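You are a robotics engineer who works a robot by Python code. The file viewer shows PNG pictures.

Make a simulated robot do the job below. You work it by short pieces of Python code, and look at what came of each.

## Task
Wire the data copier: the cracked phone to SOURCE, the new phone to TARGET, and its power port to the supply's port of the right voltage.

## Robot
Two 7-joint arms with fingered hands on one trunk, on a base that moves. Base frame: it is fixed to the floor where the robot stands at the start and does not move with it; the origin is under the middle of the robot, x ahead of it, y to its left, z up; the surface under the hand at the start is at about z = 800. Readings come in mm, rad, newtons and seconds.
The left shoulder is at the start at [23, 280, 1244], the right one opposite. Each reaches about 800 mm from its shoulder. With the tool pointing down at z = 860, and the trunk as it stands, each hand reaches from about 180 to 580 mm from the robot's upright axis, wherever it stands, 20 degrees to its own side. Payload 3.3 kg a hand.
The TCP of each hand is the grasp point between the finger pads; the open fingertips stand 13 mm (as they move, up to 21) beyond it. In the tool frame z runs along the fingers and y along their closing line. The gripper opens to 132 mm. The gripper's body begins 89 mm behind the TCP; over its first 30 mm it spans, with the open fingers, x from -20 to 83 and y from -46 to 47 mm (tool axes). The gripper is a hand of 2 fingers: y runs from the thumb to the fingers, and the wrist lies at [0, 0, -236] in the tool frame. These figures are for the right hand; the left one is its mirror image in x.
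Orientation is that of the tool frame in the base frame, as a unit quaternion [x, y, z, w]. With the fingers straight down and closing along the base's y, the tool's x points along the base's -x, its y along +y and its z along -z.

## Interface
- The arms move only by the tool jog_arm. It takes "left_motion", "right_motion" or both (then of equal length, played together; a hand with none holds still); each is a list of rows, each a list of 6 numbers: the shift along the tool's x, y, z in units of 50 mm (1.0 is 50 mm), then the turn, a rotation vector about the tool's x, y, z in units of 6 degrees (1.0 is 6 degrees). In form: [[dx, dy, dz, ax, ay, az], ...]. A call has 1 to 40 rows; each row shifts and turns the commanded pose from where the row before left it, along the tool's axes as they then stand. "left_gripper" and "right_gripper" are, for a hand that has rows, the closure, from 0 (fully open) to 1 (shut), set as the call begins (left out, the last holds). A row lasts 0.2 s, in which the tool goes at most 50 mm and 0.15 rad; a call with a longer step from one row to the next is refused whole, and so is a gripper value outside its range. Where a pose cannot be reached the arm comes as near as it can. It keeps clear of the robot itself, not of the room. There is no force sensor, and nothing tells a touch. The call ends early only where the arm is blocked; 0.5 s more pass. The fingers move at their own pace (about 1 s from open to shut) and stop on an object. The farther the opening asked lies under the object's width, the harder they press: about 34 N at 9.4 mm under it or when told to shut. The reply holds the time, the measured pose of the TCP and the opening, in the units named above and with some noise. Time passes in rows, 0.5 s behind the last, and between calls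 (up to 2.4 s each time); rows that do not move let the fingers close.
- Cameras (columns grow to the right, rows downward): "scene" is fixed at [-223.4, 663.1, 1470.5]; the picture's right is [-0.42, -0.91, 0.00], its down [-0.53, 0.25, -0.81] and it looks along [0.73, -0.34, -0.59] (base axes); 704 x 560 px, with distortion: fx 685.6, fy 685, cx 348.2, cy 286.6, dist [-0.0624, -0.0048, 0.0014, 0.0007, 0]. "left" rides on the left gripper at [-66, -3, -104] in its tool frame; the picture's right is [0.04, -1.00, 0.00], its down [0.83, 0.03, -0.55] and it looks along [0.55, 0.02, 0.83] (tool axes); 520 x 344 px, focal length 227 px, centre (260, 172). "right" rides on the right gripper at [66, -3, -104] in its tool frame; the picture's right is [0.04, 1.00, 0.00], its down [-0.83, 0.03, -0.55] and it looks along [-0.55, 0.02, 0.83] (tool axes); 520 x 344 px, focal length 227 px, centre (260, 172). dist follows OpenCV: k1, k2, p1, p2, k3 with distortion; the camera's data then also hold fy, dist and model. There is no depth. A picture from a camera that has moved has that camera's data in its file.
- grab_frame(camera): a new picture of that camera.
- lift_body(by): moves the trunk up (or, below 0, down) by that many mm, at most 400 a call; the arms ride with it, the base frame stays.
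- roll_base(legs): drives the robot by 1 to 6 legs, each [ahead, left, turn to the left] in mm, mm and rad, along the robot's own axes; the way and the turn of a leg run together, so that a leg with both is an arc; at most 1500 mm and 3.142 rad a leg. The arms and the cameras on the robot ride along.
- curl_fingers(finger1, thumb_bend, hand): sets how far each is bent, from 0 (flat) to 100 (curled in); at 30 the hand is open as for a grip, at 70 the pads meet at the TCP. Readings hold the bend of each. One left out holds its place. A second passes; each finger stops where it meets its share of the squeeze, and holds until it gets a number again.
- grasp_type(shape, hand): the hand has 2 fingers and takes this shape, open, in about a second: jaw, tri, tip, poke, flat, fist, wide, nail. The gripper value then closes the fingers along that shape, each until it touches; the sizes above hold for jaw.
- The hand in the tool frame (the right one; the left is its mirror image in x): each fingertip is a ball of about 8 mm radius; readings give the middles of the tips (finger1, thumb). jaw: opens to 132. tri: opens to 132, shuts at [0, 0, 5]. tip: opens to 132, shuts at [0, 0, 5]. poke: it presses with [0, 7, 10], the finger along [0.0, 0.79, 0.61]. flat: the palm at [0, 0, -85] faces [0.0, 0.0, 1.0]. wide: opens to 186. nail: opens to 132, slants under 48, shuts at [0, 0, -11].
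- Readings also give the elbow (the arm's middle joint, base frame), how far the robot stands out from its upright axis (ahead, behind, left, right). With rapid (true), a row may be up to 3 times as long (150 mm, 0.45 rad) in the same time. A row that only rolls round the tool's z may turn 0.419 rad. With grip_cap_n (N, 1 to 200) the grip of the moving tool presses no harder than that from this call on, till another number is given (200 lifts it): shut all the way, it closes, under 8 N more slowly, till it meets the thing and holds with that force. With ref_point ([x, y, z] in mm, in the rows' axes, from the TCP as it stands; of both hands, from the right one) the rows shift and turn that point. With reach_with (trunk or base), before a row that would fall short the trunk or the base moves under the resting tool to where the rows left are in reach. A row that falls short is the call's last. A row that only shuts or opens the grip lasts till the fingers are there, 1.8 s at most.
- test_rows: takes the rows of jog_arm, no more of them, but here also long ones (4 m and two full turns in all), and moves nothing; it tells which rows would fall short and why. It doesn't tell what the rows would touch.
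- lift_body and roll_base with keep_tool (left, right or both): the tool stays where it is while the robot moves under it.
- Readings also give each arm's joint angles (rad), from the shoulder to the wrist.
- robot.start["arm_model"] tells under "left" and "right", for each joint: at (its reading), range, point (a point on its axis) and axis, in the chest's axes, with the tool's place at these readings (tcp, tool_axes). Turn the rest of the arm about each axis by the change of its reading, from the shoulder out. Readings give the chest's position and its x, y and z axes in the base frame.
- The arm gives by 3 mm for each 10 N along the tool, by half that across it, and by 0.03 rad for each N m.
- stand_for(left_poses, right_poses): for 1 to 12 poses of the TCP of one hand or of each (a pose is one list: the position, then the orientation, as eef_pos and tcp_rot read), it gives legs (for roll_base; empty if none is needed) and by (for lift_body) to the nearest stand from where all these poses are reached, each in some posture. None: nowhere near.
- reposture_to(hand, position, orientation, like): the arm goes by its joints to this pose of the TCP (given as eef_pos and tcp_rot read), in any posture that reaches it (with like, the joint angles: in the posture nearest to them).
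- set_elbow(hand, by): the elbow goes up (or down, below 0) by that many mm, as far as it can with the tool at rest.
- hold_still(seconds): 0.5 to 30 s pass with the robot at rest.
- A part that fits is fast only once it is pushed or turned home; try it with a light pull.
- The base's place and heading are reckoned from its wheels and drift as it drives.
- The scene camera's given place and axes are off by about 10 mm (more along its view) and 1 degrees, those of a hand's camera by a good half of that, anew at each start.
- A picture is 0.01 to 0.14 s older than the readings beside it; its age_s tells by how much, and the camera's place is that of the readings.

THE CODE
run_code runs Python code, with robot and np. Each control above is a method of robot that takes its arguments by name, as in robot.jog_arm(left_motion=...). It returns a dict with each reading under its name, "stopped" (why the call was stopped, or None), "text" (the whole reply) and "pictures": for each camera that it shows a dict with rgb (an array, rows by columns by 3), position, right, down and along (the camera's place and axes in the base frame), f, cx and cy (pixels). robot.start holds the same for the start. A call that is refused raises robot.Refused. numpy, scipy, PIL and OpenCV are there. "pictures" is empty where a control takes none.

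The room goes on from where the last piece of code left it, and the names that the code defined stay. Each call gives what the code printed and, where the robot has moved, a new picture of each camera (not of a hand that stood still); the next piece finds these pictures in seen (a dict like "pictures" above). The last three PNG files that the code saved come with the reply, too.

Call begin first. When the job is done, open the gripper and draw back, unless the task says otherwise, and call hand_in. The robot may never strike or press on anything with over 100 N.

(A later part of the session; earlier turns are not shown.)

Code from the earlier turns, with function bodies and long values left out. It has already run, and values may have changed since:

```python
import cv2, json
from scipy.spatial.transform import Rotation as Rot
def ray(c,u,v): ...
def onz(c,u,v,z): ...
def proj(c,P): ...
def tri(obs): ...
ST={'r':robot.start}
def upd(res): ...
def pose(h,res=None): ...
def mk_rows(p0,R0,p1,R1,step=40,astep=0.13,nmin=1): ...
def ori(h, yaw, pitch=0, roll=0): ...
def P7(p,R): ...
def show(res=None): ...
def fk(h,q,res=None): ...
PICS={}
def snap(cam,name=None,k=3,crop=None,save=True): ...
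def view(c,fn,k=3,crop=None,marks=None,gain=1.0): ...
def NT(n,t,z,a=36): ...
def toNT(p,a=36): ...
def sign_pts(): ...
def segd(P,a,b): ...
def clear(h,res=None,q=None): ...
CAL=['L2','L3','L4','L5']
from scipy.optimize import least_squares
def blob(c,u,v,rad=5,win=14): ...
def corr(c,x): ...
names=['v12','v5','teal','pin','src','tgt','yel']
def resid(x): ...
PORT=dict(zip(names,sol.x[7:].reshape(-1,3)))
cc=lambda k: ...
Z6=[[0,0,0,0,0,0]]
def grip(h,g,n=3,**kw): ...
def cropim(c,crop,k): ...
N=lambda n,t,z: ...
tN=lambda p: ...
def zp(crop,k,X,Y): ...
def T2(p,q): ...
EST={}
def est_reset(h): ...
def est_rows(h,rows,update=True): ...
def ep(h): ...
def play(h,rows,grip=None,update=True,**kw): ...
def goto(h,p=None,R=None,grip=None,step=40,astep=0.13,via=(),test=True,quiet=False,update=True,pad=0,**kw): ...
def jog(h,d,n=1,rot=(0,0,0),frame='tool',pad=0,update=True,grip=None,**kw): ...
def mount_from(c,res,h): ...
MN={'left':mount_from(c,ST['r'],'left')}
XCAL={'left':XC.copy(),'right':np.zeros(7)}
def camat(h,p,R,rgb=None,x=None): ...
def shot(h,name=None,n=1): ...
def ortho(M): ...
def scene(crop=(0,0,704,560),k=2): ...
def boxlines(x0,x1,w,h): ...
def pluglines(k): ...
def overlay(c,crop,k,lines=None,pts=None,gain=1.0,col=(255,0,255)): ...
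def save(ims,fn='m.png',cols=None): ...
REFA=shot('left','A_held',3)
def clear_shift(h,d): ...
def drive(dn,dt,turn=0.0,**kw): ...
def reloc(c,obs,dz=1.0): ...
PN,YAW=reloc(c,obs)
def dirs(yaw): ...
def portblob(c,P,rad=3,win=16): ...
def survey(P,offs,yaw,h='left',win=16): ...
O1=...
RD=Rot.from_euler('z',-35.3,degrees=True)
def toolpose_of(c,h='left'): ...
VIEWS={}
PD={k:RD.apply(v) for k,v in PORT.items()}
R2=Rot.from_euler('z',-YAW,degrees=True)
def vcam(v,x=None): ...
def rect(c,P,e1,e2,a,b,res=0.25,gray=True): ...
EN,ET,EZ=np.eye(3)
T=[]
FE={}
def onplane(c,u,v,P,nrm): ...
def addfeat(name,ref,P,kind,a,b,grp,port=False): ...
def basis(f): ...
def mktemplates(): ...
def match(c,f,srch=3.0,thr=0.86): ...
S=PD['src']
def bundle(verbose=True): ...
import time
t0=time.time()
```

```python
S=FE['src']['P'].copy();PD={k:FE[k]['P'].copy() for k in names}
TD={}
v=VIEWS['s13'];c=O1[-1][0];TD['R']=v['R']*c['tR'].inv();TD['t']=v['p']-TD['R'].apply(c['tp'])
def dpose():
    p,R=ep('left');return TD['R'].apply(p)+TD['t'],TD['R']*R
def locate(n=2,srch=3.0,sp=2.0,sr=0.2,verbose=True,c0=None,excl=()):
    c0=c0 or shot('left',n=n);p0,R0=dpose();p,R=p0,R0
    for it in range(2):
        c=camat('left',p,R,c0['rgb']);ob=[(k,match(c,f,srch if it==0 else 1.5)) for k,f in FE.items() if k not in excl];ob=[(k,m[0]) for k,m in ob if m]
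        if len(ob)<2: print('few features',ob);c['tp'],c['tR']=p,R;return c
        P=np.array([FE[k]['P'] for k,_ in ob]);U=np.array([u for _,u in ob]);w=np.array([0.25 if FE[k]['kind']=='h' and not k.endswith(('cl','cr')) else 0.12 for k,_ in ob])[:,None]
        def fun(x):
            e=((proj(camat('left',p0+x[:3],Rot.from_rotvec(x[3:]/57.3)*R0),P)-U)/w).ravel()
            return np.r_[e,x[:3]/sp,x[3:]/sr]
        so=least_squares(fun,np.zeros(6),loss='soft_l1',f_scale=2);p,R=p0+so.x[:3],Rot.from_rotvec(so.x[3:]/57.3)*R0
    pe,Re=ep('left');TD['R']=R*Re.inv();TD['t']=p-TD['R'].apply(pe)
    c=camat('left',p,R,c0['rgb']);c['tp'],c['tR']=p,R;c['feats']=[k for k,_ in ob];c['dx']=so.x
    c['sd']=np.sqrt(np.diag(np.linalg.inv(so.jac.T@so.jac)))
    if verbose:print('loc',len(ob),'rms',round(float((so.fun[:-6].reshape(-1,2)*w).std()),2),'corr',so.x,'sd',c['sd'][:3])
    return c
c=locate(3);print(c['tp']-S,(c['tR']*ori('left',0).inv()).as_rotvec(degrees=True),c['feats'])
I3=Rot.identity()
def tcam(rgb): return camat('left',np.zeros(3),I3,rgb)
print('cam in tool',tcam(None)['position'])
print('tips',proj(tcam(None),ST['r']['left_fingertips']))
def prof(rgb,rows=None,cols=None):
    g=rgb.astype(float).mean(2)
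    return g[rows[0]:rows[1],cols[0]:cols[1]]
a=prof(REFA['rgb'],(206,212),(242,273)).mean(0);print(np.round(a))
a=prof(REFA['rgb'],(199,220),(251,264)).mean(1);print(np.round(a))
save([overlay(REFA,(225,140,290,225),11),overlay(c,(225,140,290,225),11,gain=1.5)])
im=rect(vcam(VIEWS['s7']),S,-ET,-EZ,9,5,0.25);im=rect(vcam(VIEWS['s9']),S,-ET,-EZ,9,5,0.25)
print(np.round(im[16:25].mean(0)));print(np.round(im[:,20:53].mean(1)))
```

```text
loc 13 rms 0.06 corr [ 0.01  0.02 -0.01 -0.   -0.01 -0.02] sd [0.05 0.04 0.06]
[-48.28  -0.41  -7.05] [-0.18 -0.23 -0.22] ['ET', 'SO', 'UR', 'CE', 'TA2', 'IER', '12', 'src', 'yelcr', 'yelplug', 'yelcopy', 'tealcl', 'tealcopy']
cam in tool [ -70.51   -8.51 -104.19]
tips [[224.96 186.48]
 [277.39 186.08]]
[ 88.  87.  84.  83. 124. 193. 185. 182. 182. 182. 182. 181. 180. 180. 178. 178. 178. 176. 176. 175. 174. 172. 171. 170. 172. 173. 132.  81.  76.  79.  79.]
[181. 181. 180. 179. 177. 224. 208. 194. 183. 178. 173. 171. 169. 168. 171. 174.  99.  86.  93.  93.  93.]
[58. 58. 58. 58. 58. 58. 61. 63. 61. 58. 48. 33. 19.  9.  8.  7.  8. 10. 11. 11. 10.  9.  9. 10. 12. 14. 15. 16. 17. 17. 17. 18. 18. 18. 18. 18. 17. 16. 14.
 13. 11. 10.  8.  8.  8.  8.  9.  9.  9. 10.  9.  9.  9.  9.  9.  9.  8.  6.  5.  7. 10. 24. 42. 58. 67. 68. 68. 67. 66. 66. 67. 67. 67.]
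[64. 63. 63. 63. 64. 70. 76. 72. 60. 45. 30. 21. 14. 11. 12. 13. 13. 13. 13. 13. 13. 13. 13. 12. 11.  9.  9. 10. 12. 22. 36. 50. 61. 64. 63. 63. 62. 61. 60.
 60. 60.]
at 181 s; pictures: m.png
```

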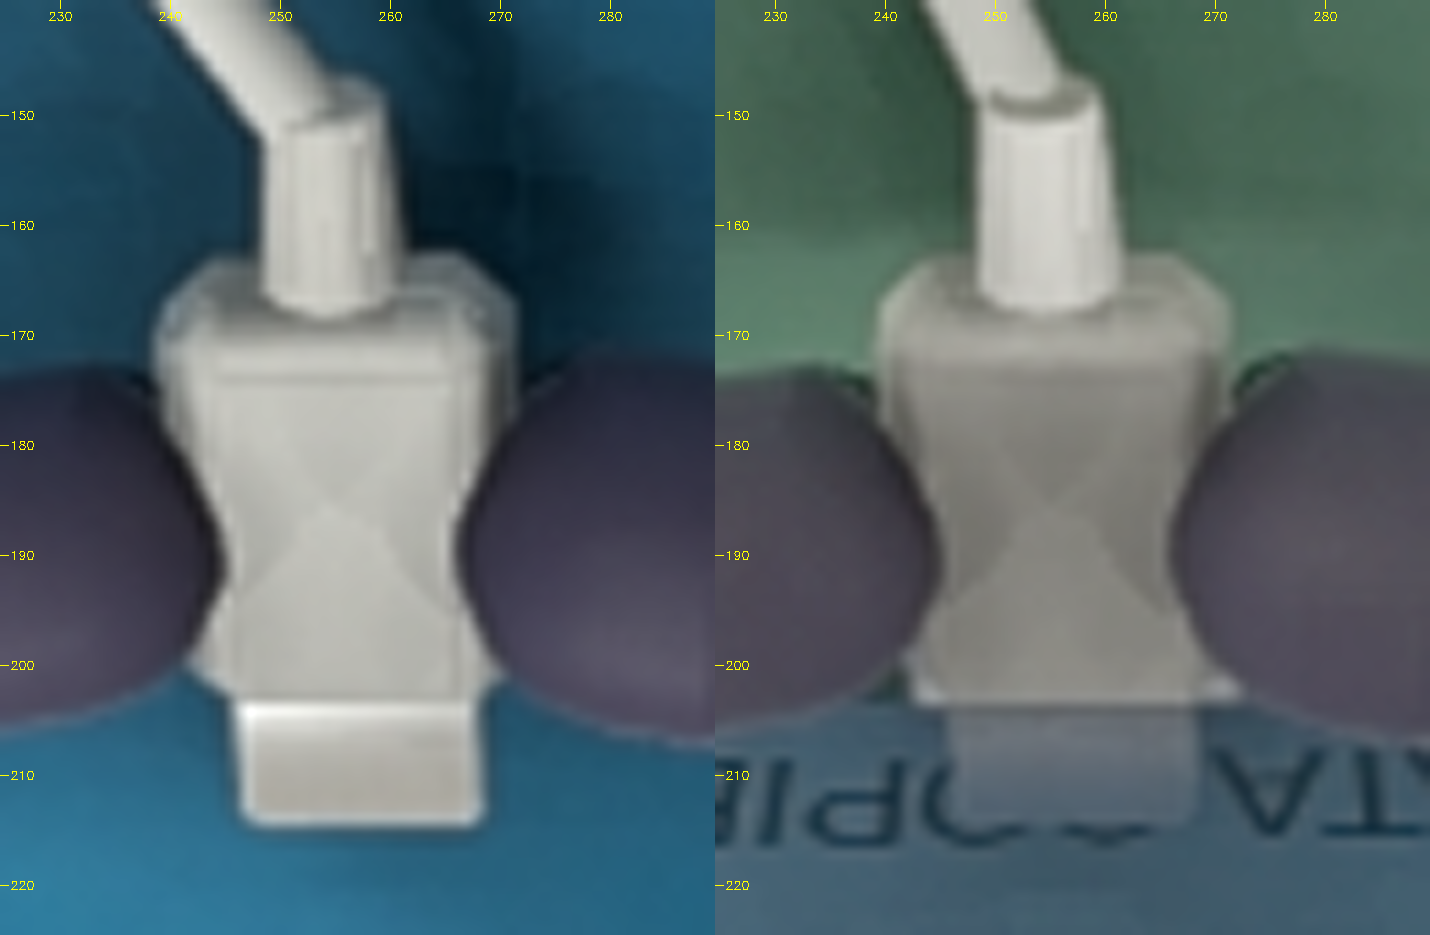

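```python
TIPOBS=[([0,23.8,5.2],(213.5,172.3)),([0,-24.6,5.1],(298.3,170.6)),([0,23.3,-11.2],(206.5,189.3)),([0,-24,-11.4],(302.3,188.3)),([0,13.3,-11.2],(228.7,189)),([0,-13.6,-11.4],(282.5,188.5)),([0,74.2,5.3],(128,175.5)),([0,-75,5.5],(388,169))]
import inspect
src_extra=True
def bundle(verbose=True):
    mktemplates();vk=list(VIEWS);fk_=list(FE);OB=[]
    for i,k in enumerate(vk):
        c=vcam(VIEWS[k])
        for j,fn in enumerate(fk_):
            m=match(c,FE[fn])
            if m:OB.append((i,j,m[0]))
    nv,nf=len(vk),len(fk_);ns=max(v['ses'] for v in VIEWS.values())+1
    byv=[[o for o in OB if o[0]==i] for i in range(nv)]
    grp={g:[j for j,fn in enumerate(fk_) if FE[fn]['grp']==g] for g in set(f['grp'] for f in FE.values())}
    P_0=np.array([FE[f]['P'] for f in fk_]);js=fk_.index('src');jt=fk_.index('tgt');jp=fk_.index('pin')
    TP=np.array([t[0] for t in TIPOBS],float);TU=np.array([t[1] for t in TIPOBS]);sc=np.array([1,1,1,1/57.3,1/57.3,1/57.3,.01])
    def unpack(x): return x[:7],x[7:7+6*ns].reshape(ns,6),x[7+6*ns:7+6*ns+6*nv].reshape(nv,6),x[7+6*ns+6*nv:].reshape(nf,3)
    def vp(v,se,d):
        Rs=Rot.from_rotvec(se[3:]/57.3);return S+Rs.apply(v['p0']-S)+se[:3]+d[:3],Rot.from_rotvec(d[3:]/57.3)*Rs*v['R0']
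    def fun(x):
        xc,se,dv,P=unpack(x);out=[]
        for i,k in enumerate(vk):
            if byv[i]:
                p,R=vp(VIEWS[k],se[VIEWS[k]['ses']],dv[i]);c=camat('left',p,R,x=xc*sc)
                e=((np.atleast_2d(proj(c,P[[o[1] for o in byv[i]]]))-[o[2] for o in byv[i]])/0.1).ravel()
                out.append(np.sign(e)*np.sqrt(2*4*(np.sqrt(1+e*e/4)-1)))
        out+=[(dv[:,:3]/0.6).ravel(),(dv[:,3:]/0.15).ravel(),xc[:3]/5,xc[3:6]/0.6,[xc[6]/0.4],(se[:,:3]/10).ravel(),(se[:,3:5]/0.4).ravel(),se[:,5]/2]
        out+=[(P[grp['cop'],0]-S[0])/0.03,(P[js]-S)/0.01,[(P[jt,2]-P[jp,2])/0.02],((P-P_0)/5).ravel()]
        for g in grp:
            if g.endswith('top'):out.append((P[grp[g],2]-P[grp[g],2].mean())/0.1)
        out.append(((proj(camat('left',np.zeros(3),I3,x=xc*sc),TP)-TU)/0.9).ravel())
        return np.concatenate(out)
    x0=np.r_[XCAL['left']/sc,np.zeros(6*ns+6*nv),P_0.ravel()]
    so=least_squares(fun,x0,method='lm',max_nfev=4000);xc,se,dv,P=unpack(so.x)
    XCAL['left']=xc*sc
    for i,k in enumerate(vk):VIEWS[k]['p'],VIEWS[k]['R']=vp(VIEWS[k],se[VIEWS[k]['ses']],dv[i])
    for j,fn in enumerate(fk_):FE[fn]['P']=P[j].copy()
    if verbose:
        cov=np.linalg.inv(so.jac.T@so.jac)
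        print('obs',len(OB),'rms px',so.fun[:2*len(OB)].std()*0.1,'xc',xc,'sd',np.sqrt(np.diag(cov))[:7]);print('ses',se,'dv sd',dv.std(0),'tipres',so.fun[-16:]*0.9)
        for fn in names:print(fn,FE[fn]['P']-S)
    mktemplates()
bundle()
PD={k:FE[k]['P'].copy() for k in names}
v=VIEWS['s13'];c=O1[-1][0];TD['R']=v['R']*c['tR'].inv();TD['t']=v['p']-TD['R'].apply(c['tp'])
c=locate(2);print(c['tp']-S,(c['tR']*ori('left',0).inv()).as_rotvec(degrees=True))
tc=tcam(REFA['rgb']);print('cam in tool',tc['position'])
for zc in [-6.5,-7.2,-8]:
    tip=onz(tc,257.3,214.65,zc-2.25+0.8);rear=onz(tc,254.2,148.7,zc);print(zc,tip,rear,'shell w',np.linalg.norm(onz(tc,246.2,209,zc-2.25)-onz(tc,267.9,209,zc-2.25)),'body front',onz(tc,256.7,203.4,zc-4.25+0.6),'yaw',np.degrees(np.arctan2(tip[1]-rear[1],tip[0]-rear[0])), onz(tc,246.9,214.6,zc-1.5),onz(tc,267.7,214.4,zc-1.5))
```

```text
obs 319 rms px 0.05506347044459101 xc [ 3.67 -5.39 -2.37 -0.1  -0.62 -0.67  0.46] sd [0.3  0.33 0.54 0.13 0.1  0.1  0.16]
ses [[ 1.02  0.79  1.88 -0.09 -0.2   0.16]
 [ 0.7   1.66  1.63 -0.16 -0.26  0.02]] dv sd [0.5  0.54 0.48 0.06 0.07 0.08] tipres [-0.02 -0.08  0.08 -0.18  2.08  0.68 -0.99  0.09 -0.73  0.6  -1.81  0.3  -0.63 -1.45  0.77 -0.99]
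v12 [  -0.19 -326.89    0.18]
v5 [  -0.23 -272.64    0.14]
teal [  -0.06 -164.87    0.08]
pin [ -0.03 -61.95   0.03]
src [-0. -0. -0.]
tgt [-0.04 61.74  0.03]
yel [ -0.11 164.63   0.  ]
loc 13 rms 0.06 corr [ 0.    0.02 -0.01 -0.   -0.01 -0.02] sd [0.05 0.04 0.06]
[-47.08   1.2   -5.81] [-0.18 -0.3  -0.19]
cam in tool [ -71.65   -6.9  -103.  ]
-6.5 [21.09 -0.75 -7.95] [-20.67  -1.01  -6.5 ] shell w 12.09774389121916 body front [ 10.61  -0.93 -10.15] yaw 0.3504188035201545 [20.87  5.2  -8.  ] [20.98 -6.71 -8.  ]
-7.2 [20.41 -0.8  -8.65] [-21.04  -1.05  -7.2 ] shell w 12.007895873728547 body front [  9.99  -0.97 -10.85] yaw 0.349564920613183 [20.19  5.11 -8.7 ] [20.3  -6.71 -8.7 ]
-8 [19.63 -0.85 -9.45] [-21.46  -1.1   -8.  ] shell w 11.905212425167848 body front [  9.29  -1.02 -11.65] yaw 0.3485731157781994 [19.41  5.01 -9.5 ] [19.52 -6.71 -9.5 ]
at 181 s; pictures: none, as the robot has not moved
```

```python
HELD=dict(q=np.array([20.4,-0.8,-7.2]),Rg=ori('left',0.35),kind='A')
def tiperr(c,port): return c['tp']+c['tR'].apply(HELD['q'])-PD[port]
def dmove(d,rot=(0,0,0),n=None,pad=1,**kw):
    # shift of the plug tip (device frame) and turn about it
    p,R=dpose();R1=Rot.from_rotvec(np.radians(rot))*R;q=HELD['q'];p1=p+R.apply(q)+np.array(d,float)-R1.apply(q)
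    rows=mk_rows(p,R,p1,R1,step=8,astep=0.05,nmin=n or 1)
    return play('left',rows+Z6*pad,update=False,**kw)
def servo(port,gap,off=(0,0),tol=0.15,it=6,rot=True,gain=0.9):
    c=locate(verbose=False)
    for i in range(it):
        e=np.array([-gap,off[0],off[1]])-tiperr(c,port);r_=(HELD['Rg']*c['tR'].inv()).as_rotvec(degrees=True)
        if np.abs(e[1:]).max()<tol and abs(e[0])<0.6 and (not rot or np.abs(r_).max()<0.5):break
        dmove(e*(1 if np.linalg.norm(e)>2 else gain),r_ if rot and np.abs(r_).max()>0.3 else (0,0,0))
        c=locate(verbose=False);print('  tip',tiperr(c,port),'rot',r_,'n',len(c.get('feats',[])))
    return c
def portlines(port):
    w,h={'src':(12.7,5.1),'tgt':(12.7,5.1),'yel':(9,3.2),'teal':(9,3.2)}.get(port,(6,6))
    P=[PD[port]+[0,a*w/2,b*h/2] for a,b in[(1,1),(1,-1),(-1,-1),(-1,1)]];return [[P[i],P[(i+1)%4]] for i in range(4)]
CR=(215,160,300,245)
c=servo('src',8);T=[overlay(c,CR,8,gain=1.5)]
c=servo('src',2.5);T.append(overlay(c,CR,8,gain=1.5));save(T)
```

```text
tip [-8.6  -0.24 -0.12] rot [0.18 0.31 0.54] n 9
  tip [-8.08 -0.13  0.27] rot [0.2  0.1  0.01] n 10
  tip [-8.09 -0.08  0.26] rot [0.19 0.17 0.01] n 10
  tip [-7.2   0.36 -0.3 ] rot [ 0.18  0.19 -0.  ] n 9
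  tip [-8.35 -0.   -0.14] rot [ 0.17  0.28 -0.02] n 10
  tip [-2.39 -0.36  0.26] rot [0.19 0.19 0.03] n 7
  tip [-2.34 -0.24  0.48] rot [0.21 0.15 0.05] n 8
  tip [-2.52 -0.2   0.02] rot [0.19 0.2  0.03] n 8
  tip [-2.13  0.25 -0.05] rot [0.18 0.18 0.02] n 8
  tip [-2.55  0.18  0.22] rot [0.19 0.16 0.02] n 8
  tip [-3.01  0.2  -0.26] rot [0.18 0.19 0.01] n 8
at 187 s; pictures: scene, left, m.png
```

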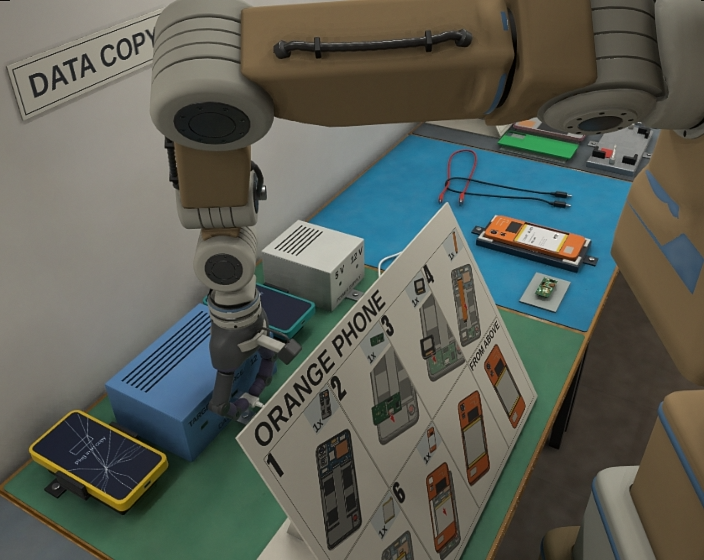

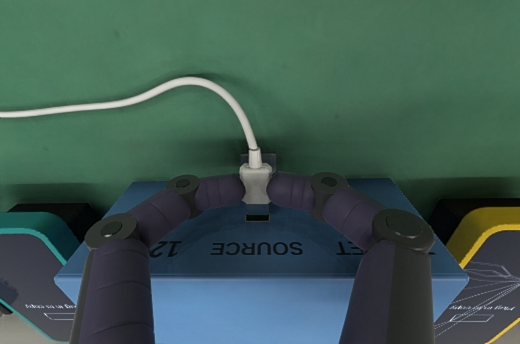

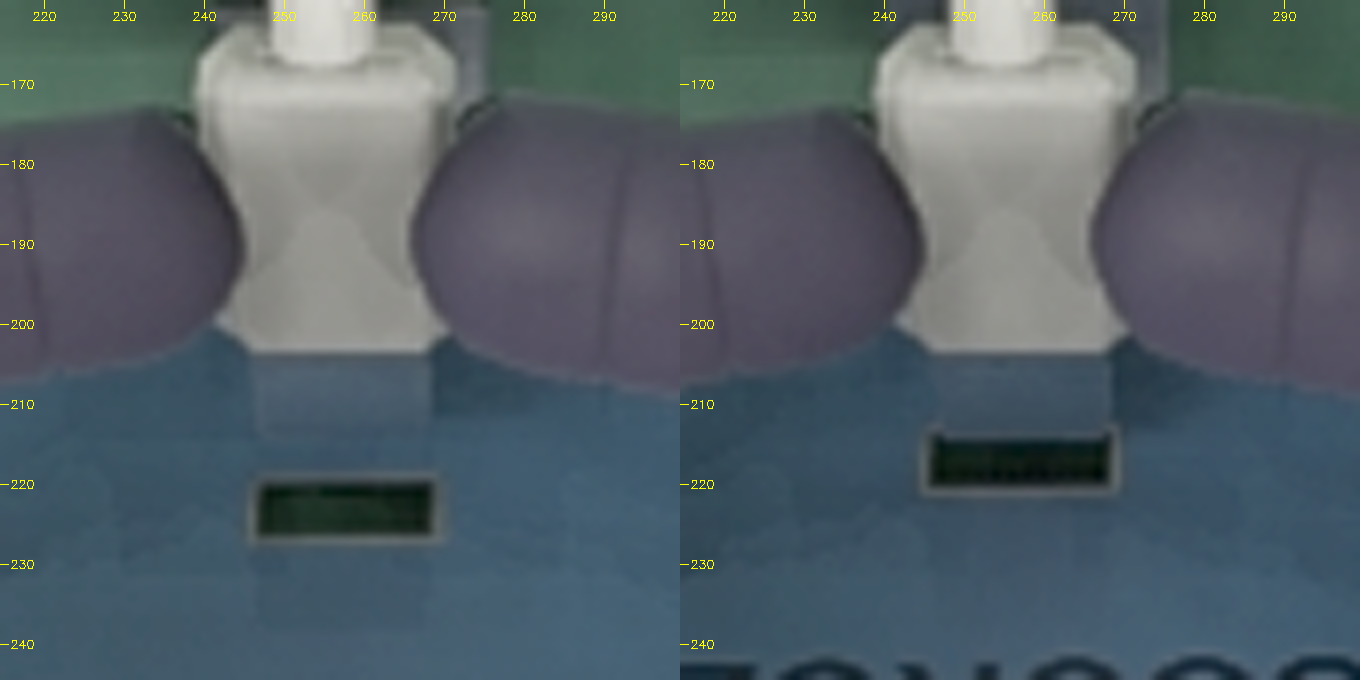

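```python
def push(port,steps,lat=0.5,off=(0,0),stall=3.0,verbose=True):
    c=locate(verbose=False,excl=(port,));e0=tiperr(c,port);cmd=0;T=[]
    for s_ in steps:
        e=tiperr(c,port);dl=(np.array(off)-e[1:])*lat if e[0]<0.5 else np.zeros(2)
        dmove([s_,dl[0],dl[1]]);cmd+=s_
        c=locate(verbose=False,excl=(port,));e=tiperr(c,port);lag=cmd-(e[0]-e0[0])
        if verbose:print('cmd %.1f'%cmd,'tip',e,'lag %.1f'%lag,'rot',(c['tR']*HELD['Rg'].inv()).as_rotvec(degrees=True),'n',len(c.get('feats',[])),'open',ST['r']['left_opening'])
        T.append(c)
        if lag>stall:break
    return T
cs=push('src',[1.5,1.2,1.2,1.2,1.2],stall=1.8)
save([overlay(c,CR,6,gain=1.5) for c in cs],cols=3)
```

```text
cmd 1.5 tip [-1.09  0.13 -0.34] lag -0.4 rot [-0.19 -0.22  0.02] n 6 open 9.4
cmd 2.7 tip [-0.15 -0.12 -0.18] lag -0.1 rot [-0.19 -0.18 -0.03] n 7 open 9.4
cmd 3.9 tip [0.51 0.18 0.04] lag 0.4 rot [-0.15 -0.19 -0.01] n 6 open 9.4
cmd 5.1 tip [ 1.54  0.   -0.29] lag 0.6 rot [-0.23 -0.18 -0.01] n 6 open 9.4
cmd 6.3 tip [2.09 0.15 0.01] lag 1.2 rot [-0.19 -0.16 -0.04] n 6 open 9.4
at 191 s; pictures: scene, left, m.png
```

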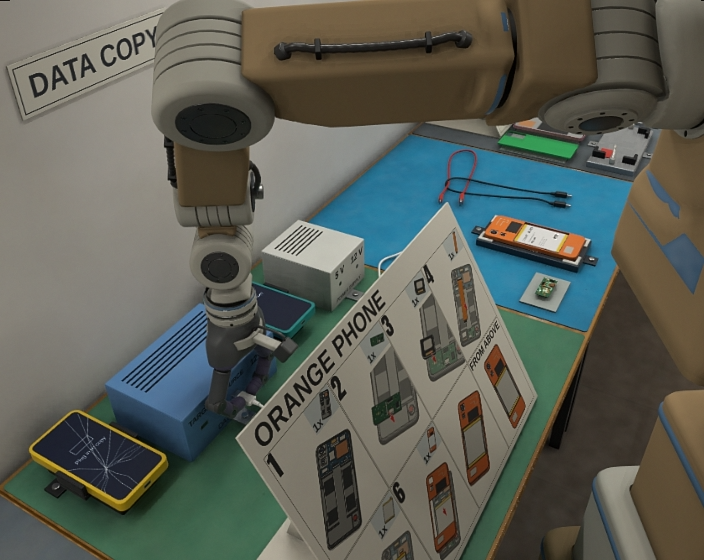

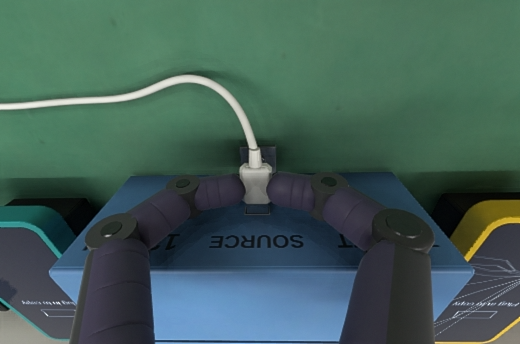

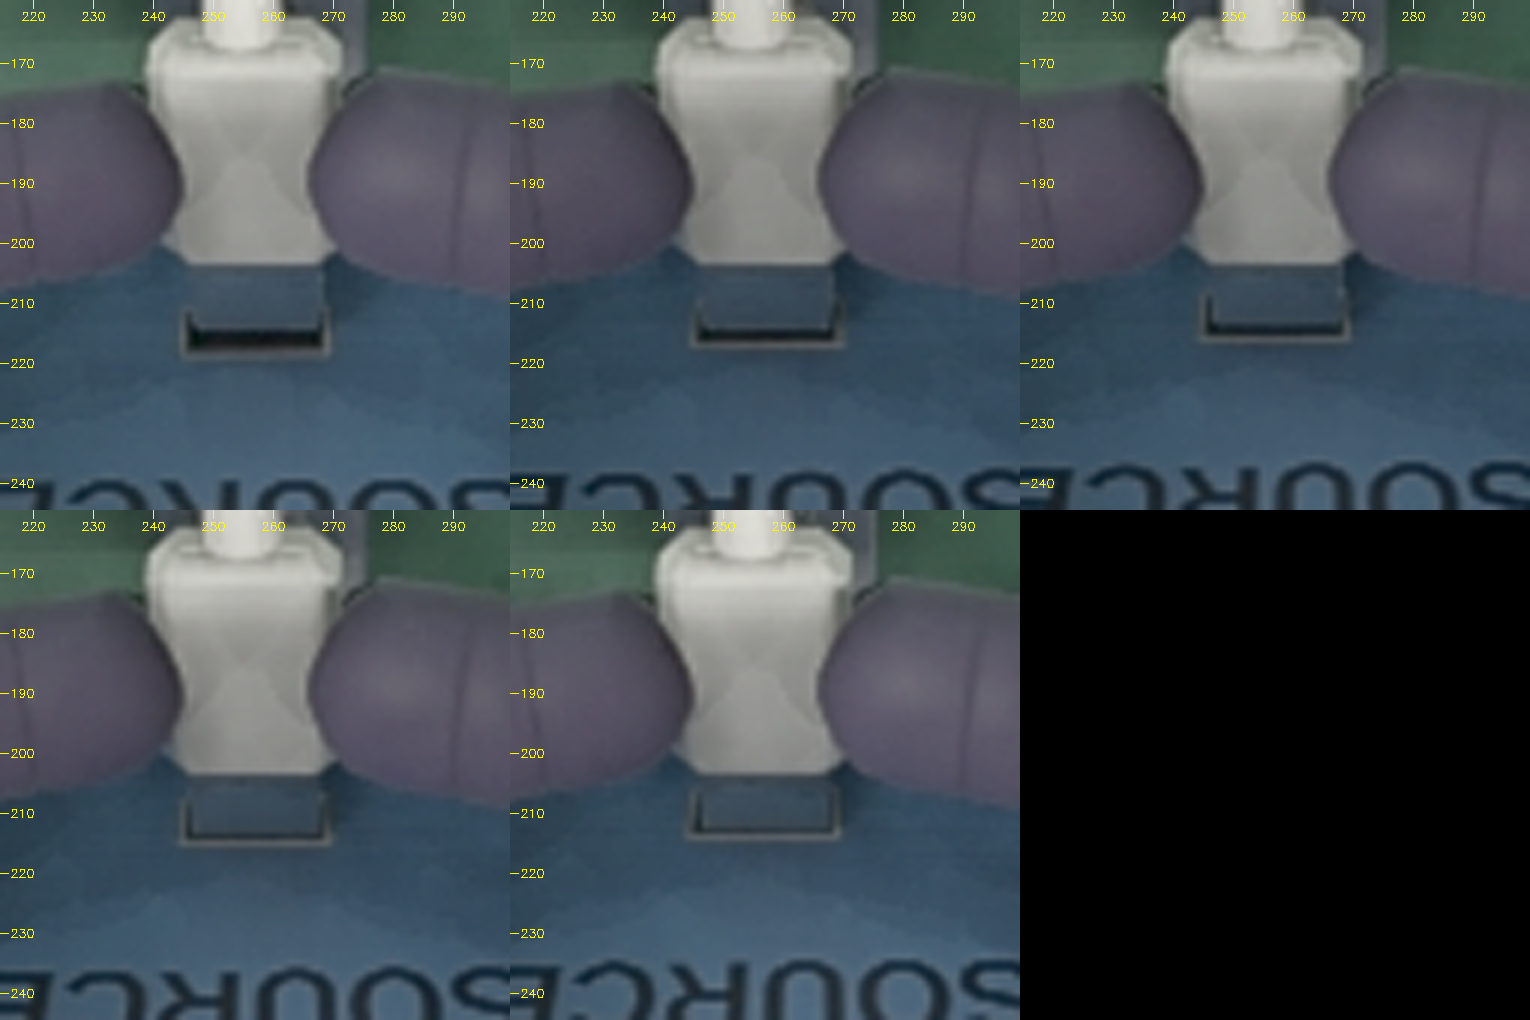

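```python
cs=push('src',[1.5]*8,stall=2.2)
save([overlay(c,CR,4.5,gain=1.5) for c in cs],cols=4)
```

```text
cmd 1.5 tip [ 2.53  0.13 -0.32] lag 1.0 rot [-0.18 -0.14 -0.04] n 6 open 9.4
cmd 3.0 tip [ 3.76 -0.01 -0.06] lag 1.3 rot [-0.08  0.14  0.32] n 6 open 9.4
cmd 4.5 tip [ 4.42  0.06 -0.32] lag 2.1 rot [-0.04  0.32  0.15] n 6 open 9.4
cmd 6.0 tip [ 4.71  0.03 -0.17] lag 3.4 rot [-0.03  0.34  0.08] n 6 open 9.3
at 193 s; pictures: scene, m.png
```

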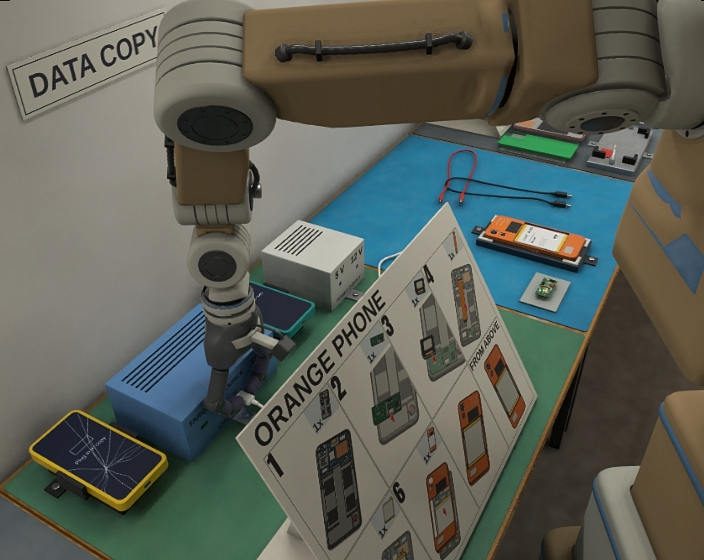

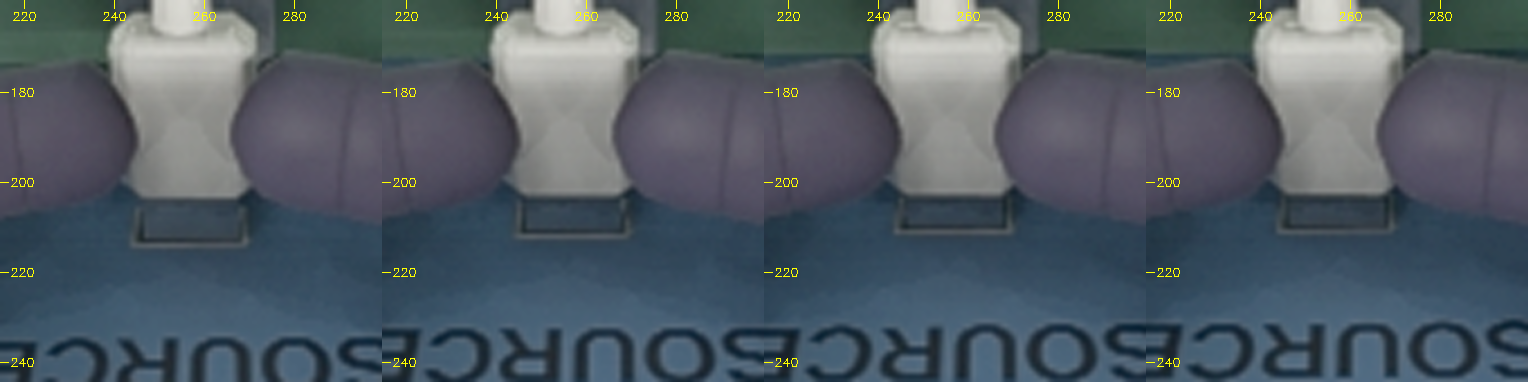

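```python
cs=push('src',[1.0]*3,stall=2.5)
print(ST['r']['left_eef_pos'],ep('left')[0],ST['r']['chest position'])
save([overlay(c,CR,6,gain=1.5) for c in cs],cols=3)
```

```text
cmd 1.0 tip [ 5.33 -0.05 -0.47] lag 0.4 rot [-0.    0.38  0.09] n 6 open 9.3
cmd 2.0 tip [ 5.88 -0.1  -0.06] lag 0.8 rot [0.01 0.38 0.11] n 6 open 9.3
cmd 3.0 tip [ 6.06 -0.12 -0.2 ] lag 1.7 rot [0.02 0.37 0.11] n 6 open 9.3
[386.3, 540.5, 833.2] [393.11 544.   832.57] [24.3, 27.5, 1306.4]
at 195 s; pictures: scene, m.png
```

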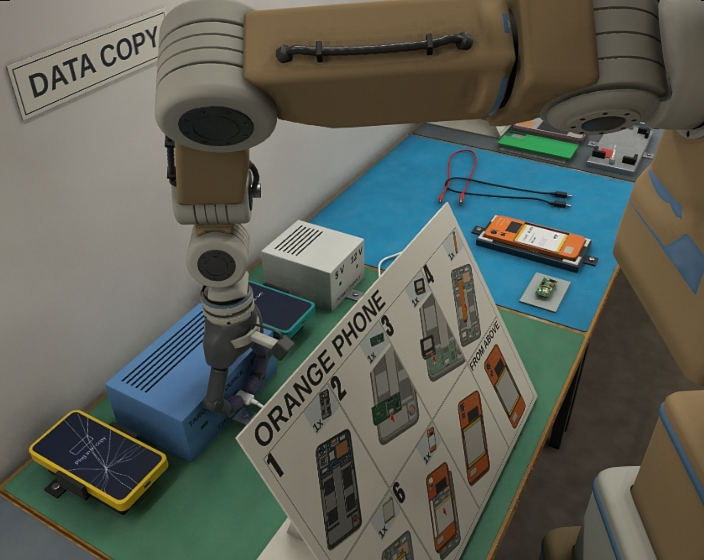

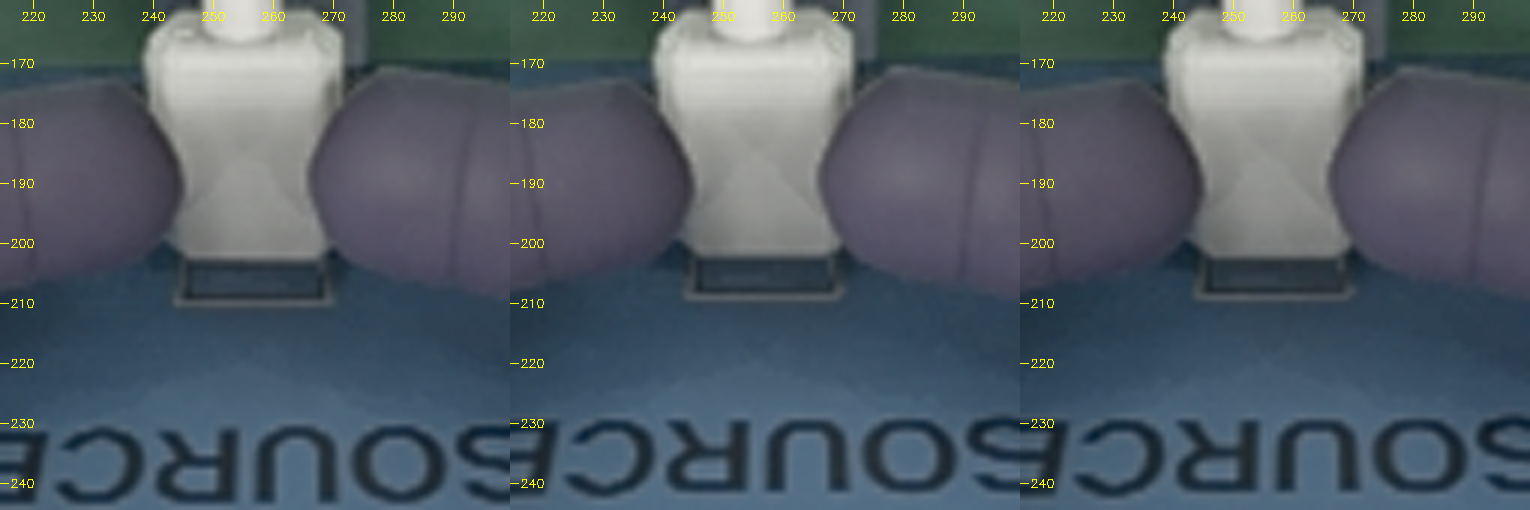

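```python
def plugshift(c,ref,box=(238,143,272,176)):
    x0,y0,x1,y1=box;K=6
    g=lambda im,m:cv2.resize(cv2.GaussianBlur(im[y0-m:y1+m,x0-m:x1+m].astype(np.float32).min(2),(0,0),0.5),None,fx=K,fy=K,interpolation=cv2.INTER_CUBIC)
    M=cv2.matchTemplate(g(c['rgb'],10),g(ref['rgb'],0),cv2.TM_CCOEFF_NORMED);j,i=np.unravel_index(M.argmax(),M.shape)
    return np.array([i/K-10,j/K-10]),round(float(M.max()),2)
def edgev(c,u0,u1,v0,v1,sign=-1):
    g=c['rgb'][v0:v1,u0:u1].astype(float).mean(2).mean(1);d=sign*np.diff(g);i=int(np.argmax(d[1:-1]))+1
    return v0+i+0.5+0.5*(d[i-1]-d[i+1])/(d[i-1]-2*d[i]+d[i+1])
def rep(port,tag=''):
    c=locate(verbose=False,excl=(port,));e=tiperr(c,port);vb=edgev(c,250,264,194,208)
    d=onz(tcam(None),256.7,vb,-10.85)[0]-onz(tcam(None),256.7,203.4,-10.85)[0]
    print(tag,'tip',e,'body edge %.2f'%vb,'slip %.2f'%d,'depth %.2f'%(e[0]+d),'lagvec',tN(ep('left')[0]-pose('left')[0]));return c
cs=[rep('src')]
upd(robot.hold_still(seconds=3));cs.append(rep('src','held'))
for d in [(0,0,0.8),(0,0,-1.6),(0,0,0.8),(0,0.8,0),(0,-1.6,0),(0,0.8,0)]:
    dmove(d);cs.append(rep('src',str(d)))
save([overlay(c,CR,4.5,gain=1.5) for c in cs],cols=4)
```

```text
tip [ 6.05 -0.12 -0.19] body edge 202.43 slip -0.69 depth 5.36 lagvec [ 7.58 -1.07 -0.63]
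held tip [ 6.08 -0.09 -0.21] body edge 202.41 slip -0.70 depth 5.38 lagvec [ 7.53 -1.16 -0.63]
(0, 0, 0.8) tip [ 8.24 -0.18 -0.01] body edge 202.26 slip -0.81 depth 7.43 lagvec [ 5.31 -0.82  0.17]
(0, 0, -1.6) tip [ 8.72 -0.21 -0.15] body edge 202.47 slip -0.66 depth 8.06 lagvec [ 5.23 -0.76 -1.23]
(0, 0, 0.8) tip [ 8.7  -0.23 -0.14] body edge 202.47 slip -0.66 depth 8.04 lagvec [ 5.23 -0.76 -0.43]
(0, 0.8, 0) tip [ 8.93 -0.1   0.02] body edge 202.23 slip -0.83 depth 8.10 lagvec [ 5.03 -0.06 -0.63]
(0, -1.6, 0) tip [ 8.93 -0.17 -0.09] body edge 202.43 slip -0.69 depth 8.25 lagvec [ 4.96 -1.61 -0.64]
(0, 0.8, 0) tip [ 8.99 -0.2   0.04] body edge 202.20 slip -0.84 depth 8.15 lagvec [ 4.95 -0.81 -0.64]
at 201 s; pictures: scene, m.png
```

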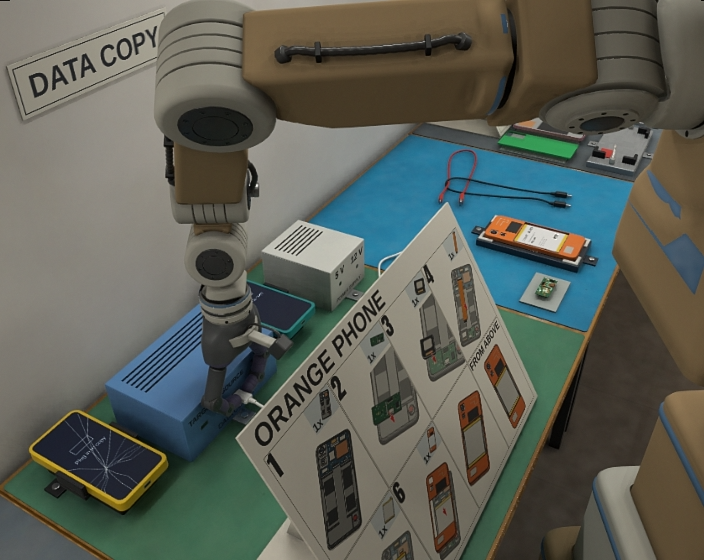

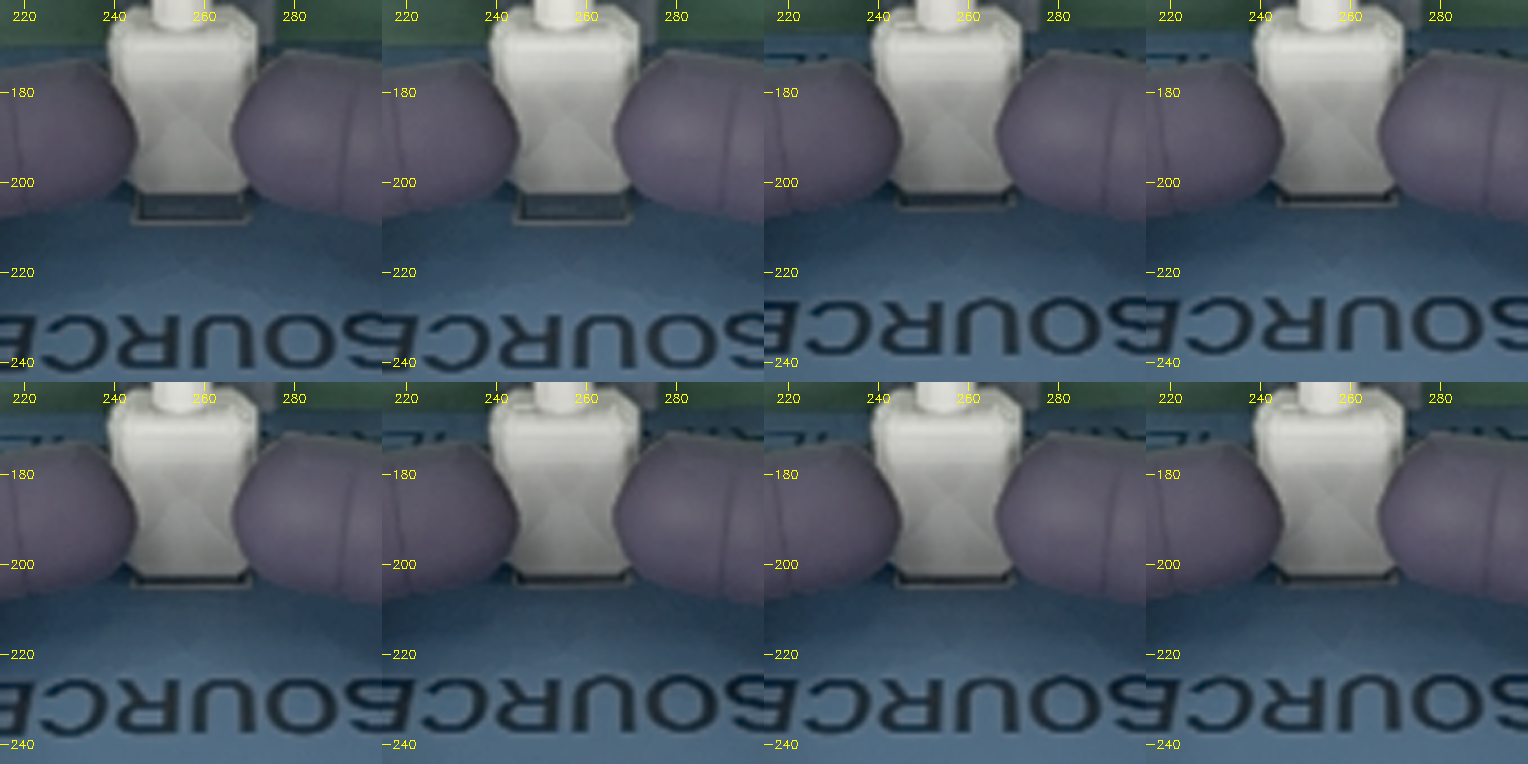

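```python
cs=[]
for d in [(1,0,0),(1,0,0.6),(1,0,-0.9),(0,0,0.6)]:
    dmove(d);cs.append(rep('src',str(d)))
save([overlay(c,CR,4.5,gain=1.5) for c in cs],cols=4)
save([overlay(cs[-1],(60,130,460,344),3.8,gain=1.5)],'m2.png')
```

```text
(1, 0, 0) tip [ 9.41 -0.16  0.04] body edge 202.12 slip -0.90 depth 8.51 lagvec [ 4.57 -0.68 -0.44]
(1, 0, 0.6) tip [ 9.96 -0.13 -0.  ] body edge 201.67 slip -1.22 depth 8.74 lagvec [ 5.29 -0.72  0.16]
(1, 0, -0.9) tip [10.1  -0.06 -0.34] body edge 201.85 slip -1.09 depth 9.00 lagvec [ 6.09 -0.81 -0.44]
(0, 0, 0.6) tip [10.11 -0.06 -0.16] body edge 201.62 slip -1.26 depth 8.86 lagvec [ 6.09 -0.81  0.06]
at 203 s; pictures: scene, m.png, m2.png
```

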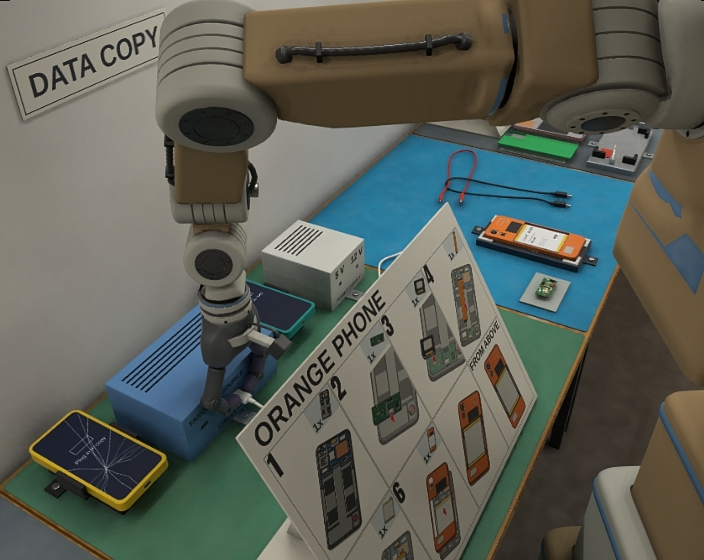

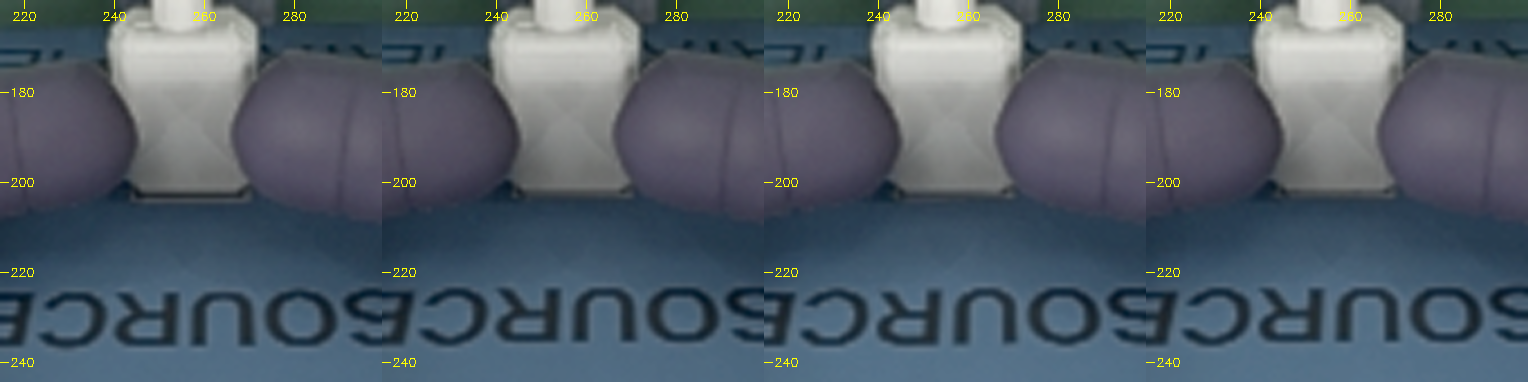

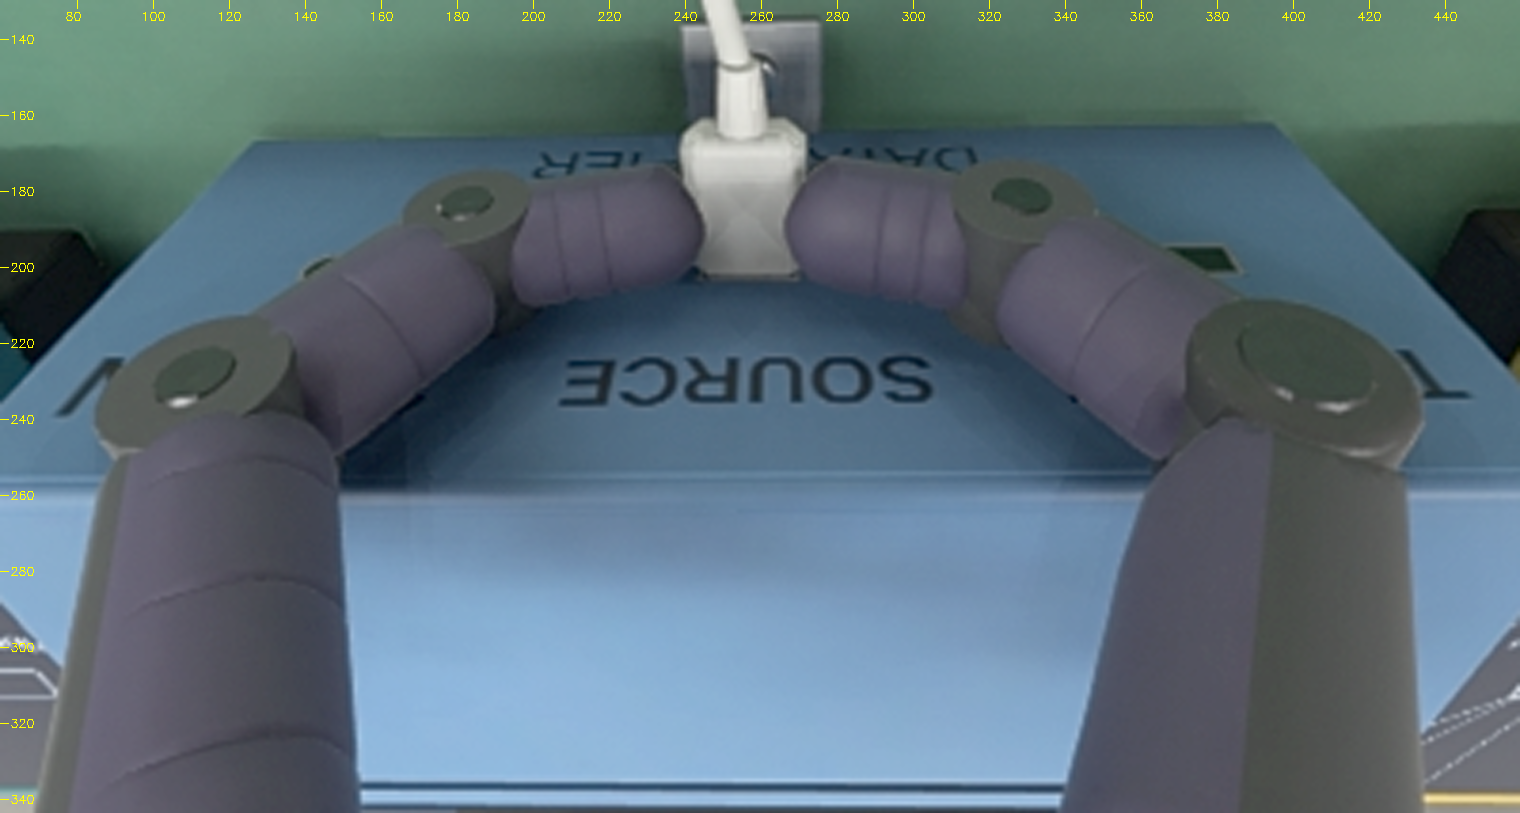

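```python
cs=[]
for d in [(1.2,0,0.5),(0.8,0,-1.0),(0,0.7,0.5),(0,-0.7,0)]:
    dmove(d);cs.append(rep('src',str(d)))
for d in [(-3,0,0),(-2.5,0,0)]:
    dmove(d);cs.append(rep('src',str(d)))
save([overlay(c,CR,5.5,gain=1.5) for c in cs],cols=3)
```

```text
(1.2, 0, 0.5) tip [10.34 -0.09 -0.15] body edge 201.50 slip -1.34 depth 9.00 lagvec [ 7.07 -0.76  0.46]
(0.8, 0, -1.0) tip [10.29 -0.1  -0.19] body edge 201.51 slip -1.33 depth 8.96 lagvec [ 7.99 -0.59 -0.54]
(0, 0.7, 0.5) tip [10.39 -0.05 -0.17] body edge 201.46 slip -1.36 depth 9.03 lagvec [ 7.98  0.11 -0.04]
(0, -0.7, 0) tip [10.31 -0.07 -0.08] body edge 201.47 slip -1.36 depth 8.95 lagvec [ 7.99 -0.59 -0.14]
(-3, 0, 0) tip [10.23 -0.08  0.  ] body edge 201.48 slip -1.35 depth 8.88 lagvec [ 4.99 -0.63 -0.04]
(-2.5, 0, 0) tip [10.03 -0.08  0.13] body edge 201.50 slip -1.34 depth 8.70 lagvec [ 2.55 -0.57 -0.14]
at 206 s; pictures: scene, m.png
```

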